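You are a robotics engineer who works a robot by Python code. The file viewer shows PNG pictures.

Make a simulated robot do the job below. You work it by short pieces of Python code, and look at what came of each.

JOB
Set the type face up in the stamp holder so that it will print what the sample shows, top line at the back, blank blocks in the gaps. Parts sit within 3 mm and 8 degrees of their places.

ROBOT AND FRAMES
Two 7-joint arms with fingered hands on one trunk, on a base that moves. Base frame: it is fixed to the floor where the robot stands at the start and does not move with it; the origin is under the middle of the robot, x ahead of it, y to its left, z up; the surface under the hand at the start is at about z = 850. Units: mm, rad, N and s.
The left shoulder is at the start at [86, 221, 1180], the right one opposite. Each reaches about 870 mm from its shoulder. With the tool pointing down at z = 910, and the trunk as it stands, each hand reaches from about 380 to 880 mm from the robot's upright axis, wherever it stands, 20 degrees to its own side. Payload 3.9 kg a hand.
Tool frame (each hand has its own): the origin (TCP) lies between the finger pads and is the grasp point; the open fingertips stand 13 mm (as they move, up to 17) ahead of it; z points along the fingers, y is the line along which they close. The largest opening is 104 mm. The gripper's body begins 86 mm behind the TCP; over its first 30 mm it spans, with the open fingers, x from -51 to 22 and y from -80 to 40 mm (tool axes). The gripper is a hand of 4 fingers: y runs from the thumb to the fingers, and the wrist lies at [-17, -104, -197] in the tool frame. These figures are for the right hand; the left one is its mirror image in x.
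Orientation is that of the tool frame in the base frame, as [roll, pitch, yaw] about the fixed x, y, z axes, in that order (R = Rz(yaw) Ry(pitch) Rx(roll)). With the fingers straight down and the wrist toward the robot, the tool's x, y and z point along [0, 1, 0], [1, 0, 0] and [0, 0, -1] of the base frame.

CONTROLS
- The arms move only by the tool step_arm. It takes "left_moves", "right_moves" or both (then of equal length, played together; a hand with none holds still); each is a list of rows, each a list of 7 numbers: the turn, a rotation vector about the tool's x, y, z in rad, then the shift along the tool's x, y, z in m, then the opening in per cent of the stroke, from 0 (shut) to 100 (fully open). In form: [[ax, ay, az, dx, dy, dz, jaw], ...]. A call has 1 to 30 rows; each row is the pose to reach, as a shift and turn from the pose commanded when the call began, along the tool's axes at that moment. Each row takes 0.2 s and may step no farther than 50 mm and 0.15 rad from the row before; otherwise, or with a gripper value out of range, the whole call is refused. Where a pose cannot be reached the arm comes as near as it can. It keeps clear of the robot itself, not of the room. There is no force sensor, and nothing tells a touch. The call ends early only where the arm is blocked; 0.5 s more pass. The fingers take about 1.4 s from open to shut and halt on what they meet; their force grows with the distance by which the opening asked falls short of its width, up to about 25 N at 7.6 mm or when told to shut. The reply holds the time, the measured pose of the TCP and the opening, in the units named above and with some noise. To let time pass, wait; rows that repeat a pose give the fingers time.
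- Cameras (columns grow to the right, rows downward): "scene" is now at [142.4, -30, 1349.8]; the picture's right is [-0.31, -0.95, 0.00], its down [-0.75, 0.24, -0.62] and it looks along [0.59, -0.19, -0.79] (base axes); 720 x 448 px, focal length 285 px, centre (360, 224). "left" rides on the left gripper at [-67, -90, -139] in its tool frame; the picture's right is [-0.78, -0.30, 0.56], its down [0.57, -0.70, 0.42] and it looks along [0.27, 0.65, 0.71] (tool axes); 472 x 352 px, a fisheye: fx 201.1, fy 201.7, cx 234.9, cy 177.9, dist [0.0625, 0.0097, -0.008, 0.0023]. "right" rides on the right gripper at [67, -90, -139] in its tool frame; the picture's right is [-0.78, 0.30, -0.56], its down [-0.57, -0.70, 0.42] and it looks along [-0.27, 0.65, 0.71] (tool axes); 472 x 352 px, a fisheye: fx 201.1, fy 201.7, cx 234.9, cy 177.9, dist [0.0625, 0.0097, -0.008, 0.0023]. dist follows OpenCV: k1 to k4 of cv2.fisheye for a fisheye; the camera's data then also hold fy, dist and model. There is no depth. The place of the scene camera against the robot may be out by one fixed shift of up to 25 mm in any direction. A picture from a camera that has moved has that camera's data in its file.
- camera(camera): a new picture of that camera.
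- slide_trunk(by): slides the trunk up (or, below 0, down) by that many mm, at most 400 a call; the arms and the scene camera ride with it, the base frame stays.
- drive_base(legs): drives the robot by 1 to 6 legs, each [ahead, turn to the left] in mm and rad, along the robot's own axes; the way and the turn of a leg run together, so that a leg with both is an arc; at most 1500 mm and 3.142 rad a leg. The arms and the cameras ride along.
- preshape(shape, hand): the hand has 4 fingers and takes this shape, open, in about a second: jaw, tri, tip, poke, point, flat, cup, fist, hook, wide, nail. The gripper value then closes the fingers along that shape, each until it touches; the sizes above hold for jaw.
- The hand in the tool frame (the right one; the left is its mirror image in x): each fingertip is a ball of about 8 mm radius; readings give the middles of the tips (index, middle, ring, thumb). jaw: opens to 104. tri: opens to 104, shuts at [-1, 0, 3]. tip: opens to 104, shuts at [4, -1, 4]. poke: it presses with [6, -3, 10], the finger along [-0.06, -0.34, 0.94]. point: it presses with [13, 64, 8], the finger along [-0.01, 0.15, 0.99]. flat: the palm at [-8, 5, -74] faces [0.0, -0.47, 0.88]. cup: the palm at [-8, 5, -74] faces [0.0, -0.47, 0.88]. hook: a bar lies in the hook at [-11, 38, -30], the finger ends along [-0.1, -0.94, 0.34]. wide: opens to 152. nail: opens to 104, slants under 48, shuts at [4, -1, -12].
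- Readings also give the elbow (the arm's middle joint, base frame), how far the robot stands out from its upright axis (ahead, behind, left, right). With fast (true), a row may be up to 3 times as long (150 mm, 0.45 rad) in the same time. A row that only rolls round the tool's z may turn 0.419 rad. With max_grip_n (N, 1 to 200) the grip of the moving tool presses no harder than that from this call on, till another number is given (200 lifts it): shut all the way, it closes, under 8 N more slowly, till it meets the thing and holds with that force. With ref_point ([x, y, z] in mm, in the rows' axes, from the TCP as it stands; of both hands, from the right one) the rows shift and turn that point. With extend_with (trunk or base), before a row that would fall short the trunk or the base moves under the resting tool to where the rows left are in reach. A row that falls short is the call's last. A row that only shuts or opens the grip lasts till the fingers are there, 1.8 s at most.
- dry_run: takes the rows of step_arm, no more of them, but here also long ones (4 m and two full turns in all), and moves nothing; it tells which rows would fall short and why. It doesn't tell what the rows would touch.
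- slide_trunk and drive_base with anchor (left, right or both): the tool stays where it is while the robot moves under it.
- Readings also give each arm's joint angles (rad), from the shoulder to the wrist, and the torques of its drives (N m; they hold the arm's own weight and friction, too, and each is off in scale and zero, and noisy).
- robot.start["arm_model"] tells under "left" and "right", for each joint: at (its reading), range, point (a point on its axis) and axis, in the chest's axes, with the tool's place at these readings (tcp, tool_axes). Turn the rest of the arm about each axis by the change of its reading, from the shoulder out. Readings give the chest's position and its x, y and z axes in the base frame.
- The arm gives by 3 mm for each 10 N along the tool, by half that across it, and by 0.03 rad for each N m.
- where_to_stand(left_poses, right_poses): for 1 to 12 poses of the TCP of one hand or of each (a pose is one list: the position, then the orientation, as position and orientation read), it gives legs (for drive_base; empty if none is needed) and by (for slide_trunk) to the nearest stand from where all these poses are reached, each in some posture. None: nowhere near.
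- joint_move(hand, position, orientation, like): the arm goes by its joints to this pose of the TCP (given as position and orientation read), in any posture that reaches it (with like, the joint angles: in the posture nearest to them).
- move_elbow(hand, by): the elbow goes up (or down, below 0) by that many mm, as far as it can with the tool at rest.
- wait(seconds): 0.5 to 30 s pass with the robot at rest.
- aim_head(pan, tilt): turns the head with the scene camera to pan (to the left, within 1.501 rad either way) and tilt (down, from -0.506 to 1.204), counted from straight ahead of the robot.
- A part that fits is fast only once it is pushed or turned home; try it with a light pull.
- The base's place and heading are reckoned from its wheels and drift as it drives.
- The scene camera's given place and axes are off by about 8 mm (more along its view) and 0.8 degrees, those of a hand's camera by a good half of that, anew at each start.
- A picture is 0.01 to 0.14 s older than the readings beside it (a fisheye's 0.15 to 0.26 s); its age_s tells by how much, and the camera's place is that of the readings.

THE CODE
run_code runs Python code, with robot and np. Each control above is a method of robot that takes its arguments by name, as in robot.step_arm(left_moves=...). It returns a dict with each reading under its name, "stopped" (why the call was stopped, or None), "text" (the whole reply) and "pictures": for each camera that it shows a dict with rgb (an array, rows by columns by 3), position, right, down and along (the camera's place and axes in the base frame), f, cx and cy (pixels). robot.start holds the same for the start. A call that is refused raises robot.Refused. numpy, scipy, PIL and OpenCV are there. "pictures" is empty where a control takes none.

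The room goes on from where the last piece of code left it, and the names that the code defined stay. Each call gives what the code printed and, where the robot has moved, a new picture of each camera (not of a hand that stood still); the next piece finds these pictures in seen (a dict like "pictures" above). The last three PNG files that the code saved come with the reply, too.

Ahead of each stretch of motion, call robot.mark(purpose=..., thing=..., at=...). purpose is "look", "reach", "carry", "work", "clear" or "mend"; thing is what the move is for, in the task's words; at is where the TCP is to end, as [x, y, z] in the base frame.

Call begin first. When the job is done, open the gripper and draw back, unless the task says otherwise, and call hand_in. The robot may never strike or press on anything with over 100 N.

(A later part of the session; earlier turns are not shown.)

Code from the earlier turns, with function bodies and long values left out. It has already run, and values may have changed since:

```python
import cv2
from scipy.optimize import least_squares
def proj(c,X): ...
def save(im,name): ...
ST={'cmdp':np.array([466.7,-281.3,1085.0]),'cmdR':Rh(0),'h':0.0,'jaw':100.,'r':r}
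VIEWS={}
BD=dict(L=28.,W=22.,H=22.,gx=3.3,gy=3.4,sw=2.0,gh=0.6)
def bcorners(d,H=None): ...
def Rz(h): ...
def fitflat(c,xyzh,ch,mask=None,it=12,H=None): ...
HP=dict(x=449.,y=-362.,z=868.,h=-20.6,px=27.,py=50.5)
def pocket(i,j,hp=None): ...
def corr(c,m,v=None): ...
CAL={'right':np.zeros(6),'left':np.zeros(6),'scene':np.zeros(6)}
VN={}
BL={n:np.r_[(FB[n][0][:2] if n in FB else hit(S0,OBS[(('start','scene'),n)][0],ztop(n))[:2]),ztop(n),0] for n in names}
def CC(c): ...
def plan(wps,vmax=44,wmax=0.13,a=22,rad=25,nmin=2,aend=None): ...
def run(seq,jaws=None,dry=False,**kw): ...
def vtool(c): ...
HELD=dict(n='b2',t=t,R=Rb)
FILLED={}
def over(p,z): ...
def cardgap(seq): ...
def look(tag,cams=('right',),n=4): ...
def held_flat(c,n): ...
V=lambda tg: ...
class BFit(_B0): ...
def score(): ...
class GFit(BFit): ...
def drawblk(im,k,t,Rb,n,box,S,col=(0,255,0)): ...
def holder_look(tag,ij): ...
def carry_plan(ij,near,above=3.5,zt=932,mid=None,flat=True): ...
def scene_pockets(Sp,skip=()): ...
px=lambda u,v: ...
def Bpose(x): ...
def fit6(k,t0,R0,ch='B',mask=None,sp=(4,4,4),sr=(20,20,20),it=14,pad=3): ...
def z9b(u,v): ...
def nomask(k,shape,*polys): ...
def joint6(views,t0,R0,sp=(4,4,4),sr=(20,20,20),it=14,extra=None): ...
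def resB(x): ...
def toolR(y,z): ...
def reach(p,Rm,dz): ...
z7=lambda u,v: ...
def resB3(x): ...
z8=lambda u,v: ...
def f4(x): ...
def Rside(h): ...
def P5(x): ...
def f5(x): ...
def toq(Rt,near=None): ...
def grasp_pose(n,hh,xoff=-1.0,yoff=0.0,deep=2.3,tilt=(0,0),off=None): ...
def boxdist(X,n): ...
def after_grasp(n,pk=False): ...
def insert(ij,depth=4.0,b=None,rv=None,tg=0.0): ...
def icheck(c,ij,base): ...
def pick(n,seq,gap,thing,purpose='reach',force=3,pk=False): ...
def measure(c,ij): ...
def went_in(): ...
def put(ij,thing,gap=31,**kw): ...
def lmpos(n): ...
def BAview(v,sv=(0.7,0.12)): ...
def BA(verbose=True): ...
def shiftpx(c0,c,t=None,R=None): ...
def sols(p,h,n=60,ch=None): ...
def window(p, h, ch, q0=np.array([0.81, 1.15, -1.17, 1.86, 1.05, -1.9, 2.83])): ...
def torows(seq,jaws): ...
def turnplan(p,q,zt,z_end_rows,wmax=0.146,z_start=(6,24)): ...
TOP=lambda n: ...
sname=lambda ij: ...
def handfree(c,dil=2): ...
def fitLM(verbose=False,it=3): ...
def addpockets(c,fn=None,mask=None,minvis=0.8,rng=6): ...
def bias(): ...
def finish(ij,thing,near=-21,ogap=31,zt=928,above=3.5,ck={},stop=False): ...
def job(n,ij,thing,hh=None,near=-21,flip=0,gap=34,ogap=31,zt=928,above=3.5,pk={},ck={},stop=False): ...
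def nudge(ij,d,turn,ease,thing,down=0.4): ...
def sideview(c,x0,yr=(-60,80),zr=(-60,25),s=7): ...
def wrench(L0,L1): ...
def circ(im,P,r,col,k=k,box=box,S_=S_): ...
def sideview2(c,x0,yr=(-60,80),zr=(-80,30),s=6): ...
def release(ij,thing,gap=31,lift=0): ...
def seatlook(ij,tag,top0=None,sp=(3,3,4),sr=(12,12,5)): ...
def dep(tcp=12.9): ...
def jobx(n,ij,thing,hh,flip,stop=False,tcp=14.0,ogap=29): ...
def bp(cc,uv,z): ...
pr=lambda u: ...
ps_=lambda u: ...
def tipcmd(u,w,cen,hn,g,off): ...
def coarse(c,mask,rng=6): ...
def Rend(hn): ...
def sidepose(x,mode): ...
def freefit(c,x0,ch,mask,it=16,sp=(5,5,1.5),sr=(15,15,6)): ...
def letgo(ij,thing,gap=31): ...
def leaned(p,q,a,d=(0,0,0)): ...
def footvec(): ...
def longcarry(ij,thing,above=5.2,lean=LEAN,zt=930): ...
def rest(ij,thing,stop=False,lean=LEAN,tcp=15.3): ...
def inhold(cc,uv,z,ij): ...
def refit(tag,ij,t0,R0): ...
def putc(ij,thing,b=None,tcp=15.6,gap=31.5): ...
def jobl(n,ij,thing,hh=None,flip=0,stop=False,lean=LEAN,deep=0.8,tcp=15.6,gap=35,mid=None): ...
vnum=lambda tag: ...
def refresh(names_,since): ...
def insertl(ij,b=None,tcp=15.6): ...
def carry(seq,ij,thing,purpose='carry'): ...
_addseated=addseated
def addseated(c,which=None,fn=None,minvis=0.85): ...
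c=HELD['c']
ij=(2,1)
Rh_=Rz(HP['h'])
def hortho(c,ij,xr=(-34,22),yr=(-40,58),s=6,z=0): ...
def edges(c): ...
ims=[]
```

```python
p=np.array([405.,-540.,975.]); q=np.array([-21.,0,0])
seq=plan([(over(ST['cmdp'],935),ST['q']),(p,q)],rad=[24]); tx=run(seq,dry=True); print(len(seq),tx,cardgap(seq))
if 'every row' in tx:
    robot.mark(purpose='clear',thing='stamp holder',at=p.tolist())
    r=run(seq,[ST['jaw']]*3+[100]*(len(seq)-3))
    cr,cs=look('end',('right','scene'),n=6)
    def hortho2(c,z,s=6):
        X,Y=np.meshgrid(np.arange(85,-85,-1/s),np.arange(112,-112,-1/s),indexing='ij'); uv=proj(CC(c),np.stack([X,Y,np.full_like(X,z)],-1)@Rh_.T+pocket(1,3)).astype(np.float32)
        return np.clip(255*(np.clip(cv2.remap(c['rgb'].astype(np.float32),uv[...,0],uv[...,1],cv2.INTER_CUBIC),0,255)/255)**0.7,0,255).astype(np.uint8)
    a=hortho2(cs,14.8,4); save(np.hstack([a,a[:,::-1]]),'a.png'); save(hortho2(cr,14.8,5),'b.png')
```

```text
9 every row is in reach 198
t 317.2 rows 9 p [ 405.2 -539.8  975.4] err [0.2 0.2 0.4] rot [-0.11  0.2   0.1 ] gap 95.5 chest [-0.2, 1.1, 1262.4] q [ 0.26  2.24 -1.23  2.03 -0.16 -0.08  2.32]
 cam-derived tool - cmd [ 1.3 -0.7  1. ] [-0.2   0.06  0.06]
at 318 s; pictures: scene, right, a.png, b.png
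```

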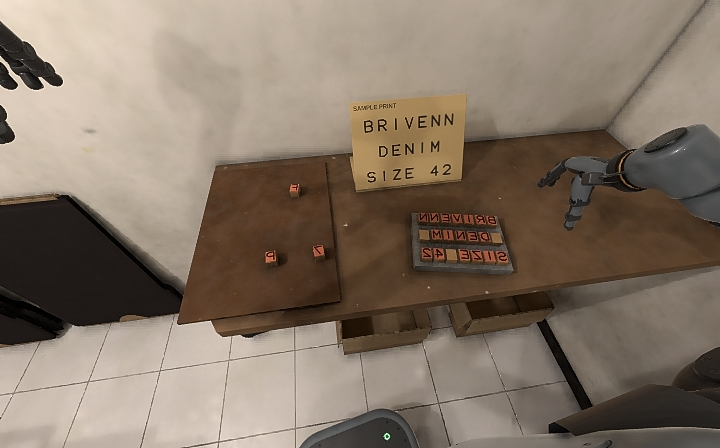

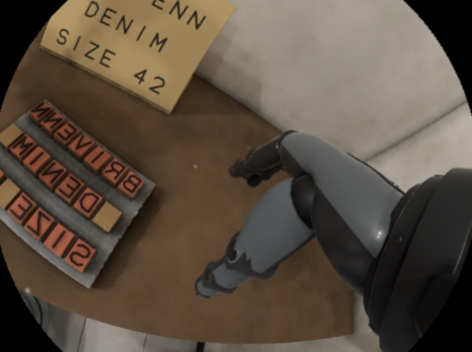

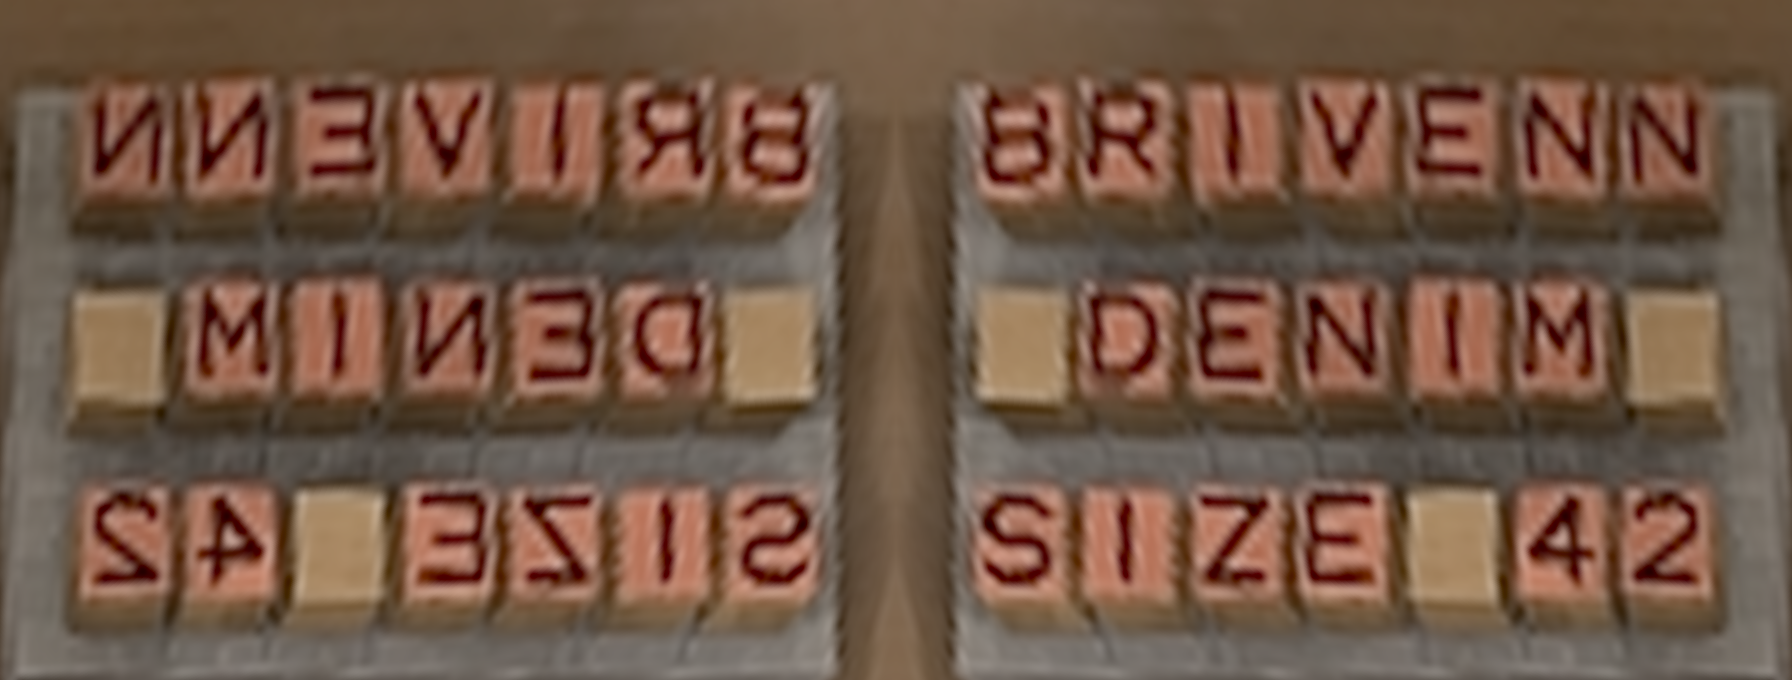

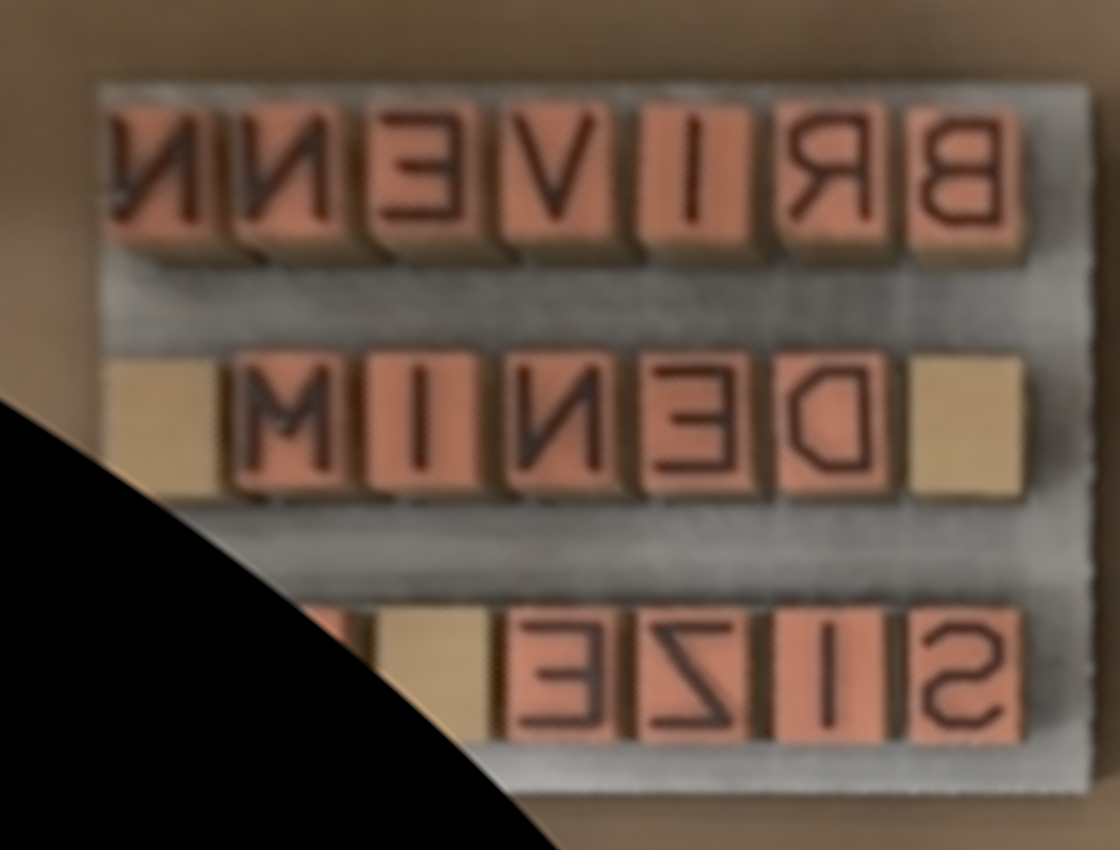

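```python
T_,_=bcorners(BD); obs={}
for c_ in (cr,cs):
    key=(c_['tag'],c_['cam'])
    for rep in range(2):
        cc=CC(c_); ok=(c_['rgb'].sum(-1)>40)
        for ij,(n,fl) in FILLED.items():
            P=pocket(*ij)+[0,0,TOP(n)]; poly=proj(cc,T_@Rh_.T+P); m=np.zeros(ok.shape,np.uint8); cv2.fillPoly(m,[np.round(poly*8).astype(np.int32)],1,shift=3)
            if poly.min()<4 or ok[m>0].mean()<0.8 or (c_['cam']=='right' and np.hypot(*(poly-[235,178]).T).max()>232): continue
            x,e,F=fitflat(cc,np.r_[P,HP['h']+fl],n[0],mask=cv2.dilate(m,np.ones((3,3),np.uint8))>0,it=8,H=TOP(n)); obs[(c_['cam'],ij)]=(proj(cc,x[:3]),x[3]-HP['h']-fl,Rh_.T@(x[:3]-P))
        ks=[k for k in obs if k[0]==c_['cam']]; Ps=np.array([pocket(*k[1])+[0,0,TOP(FILLED[k[1]][0])] for k in ks]); U=np.array([obs[k][0] for k in ks])
        if rep==0: VN[key]=least_squares(lambda x:np.r_[((proj(corr(c_,CAL[c_['cam']],x),Ps)-U)/0.4).ravel(),x/np.repeat([1.5,0.2],3)],np.zeros(6),loss='soft_l1').x
    print(c_['cam'],VN[key].round(2))
for ij in sorted(FILLED):
    n=FILLED[ij][0]; P=pocket(*ij)+[0,0,TOP(n)]; s=obs.get(('scene',ij)); h=obs.get(('right',ij))
    line=f"{ij} {n:3s} scene xy {s[2][:2].round(1)} turn {s[1]:.1f}"
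    if h:
        x=least_squares(lambda x:np.r_[proj(CC(cs),P+Rh_@x)-s[0],proj(CC(cr),P+Rh_@x)-h[0]],np.zeros(3)).x; line+=f" | hand xy {h[2][:2].round(1)} turn {h[1]:.1f} | xyz {x.round(1)}"
    print(line)
for n in ('F','P','7'):
    x,e,F=fitflat(CC(cs),BL[n],n[0],it=8); print(n,(x-BL[n]).round(1),round(e,1))
```

```text
right [-0.16  0.41  0.33  0.01  0.09  0.04]
scene [ 0.32 -0.01  1.    0.05  0.01  0.02]
(0, 0) N1  scene xy [ 0.  -0.7] turn 0.1 | hand xy [-0.5 -1. ] turn 0.1 | xyz [-0.3 -0.7 -0.2]
(0, 1) N3  scene xy [0.6 0.3] turn 0.3 | hand xy [-0.   0.2] turn 0.7 | xyz [0.1 0.3 0.1]
(0, 2) E3  scene xy [0.6 0.4] turn 0.2 | hand xy [0.4 0.2] turn -0.1 | xyz [ 0.5  0.4 -0.2]
(0, 3) V   scene xy [0.6 0.6] turn 0.1 | hand xy [0.5 0.7] turn 0.1 | xyz [0.4 0.6 0.1]
(0, 4) I1  scene xy [ 0.1 -0.1] turn -1.5 | hand xy [-0.2  0. ] turn -2.2 | xyz [-0.3 -0.   0.2]
(0, 5) R   scene xy [-0.2 -0.3] turn -0.1 | hand xy [ 0.2 -0.1] turn 0.3 | xyz [ 0.  -0.2  0.2]
(0, 6) B   scene xy [-0.7  0.2] turn -2.0 | hand xy [-0.4  0.6] turn 0.3 | xyz [-0.7  0.5  0.5]
(1, 0) b1  scene xy [-0.6  0.6] turn -0.6
(1, 1) M   scene xy [0.1 0.1] turn -0.4 | hand xy [ 0.1 -0.4] turn 0.0 | xyz [ 0.2 -0.1 -0.4]
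(1, 2) I2  scene xy [1.5 0.7] turn 0.1 | hand xy [0.5 0.4] turn 0.2 | xyz [0.6 0.5 0. ]
(1, 3) N2  scene xy [ 0.5 -0.2] turn -0.4 | hand xy [ 0.5 -0.3] turn 0.1 | xyz [ 0.6 -0.2 -0.1]
(1, 4) E1  scene xy [ 0.4 -0.2] turn -0.2 | hand xy [ 0.4 -0.1] turn 0.9 | xyz [ 0.4 -0.2  0.1]
(1, 5) D   scene xy [ 0.1 -0.3] turn 1.2 | hand xy [ 0.3 -0.2] turn 1.9 | xyz [ 0.3 -0.3 -0. ]
(1, 6) b2  scene xy [-0.9 -0.2] turn 3.3 | hand xy [-0.   0.2] turn -0.6 | xyz [-0.2  0.1  0. ]
(2, 0) 2   scene xy [-0.4 -0.2] turn 0.5
(2, 1) 4   scene xy [-0.7  0.3] turn 0.2
(2, 2) b3  scene xy [ 0.2 -0. ] turn 0.8
(2, 3) E2  scene xy [-0.1 -0.6] turn -1.4 | hand xy [-0.2 -0.7] turn -0.0 | xyz [-0.2 -0.7 -0. ]
(2, 4) Z   scene xy [-0.6  0.4] turn 0.0 | hand xy [-0.4  0.2] turn 0.5 | xyz [-0.3  0.3 -0.3]
(2, 5) I3  scene xy [-0.7  0. ] turn 1.8 | hand xy [-0.3  0. ] turn 0.5 | xyz [-0.4  0.1 -0.2]
(2, 6) S   scene xy [-0.4  0.1] turn -1.5 | hand xy [-0.4  0.1] turn 0.0 | xyz [-0.4  0.1  0. ]
F [-0.5 -0.3  0.  -2.8] 18.0
P [-1.1 -0.6  0.   0.2] 18.9
7 [-0.6 -0.3  0.  -0.4] 20.1
at 318 s; pictures: none, as the robot has not moved
```

Request:
hand_in()

```text
Handed in.
```

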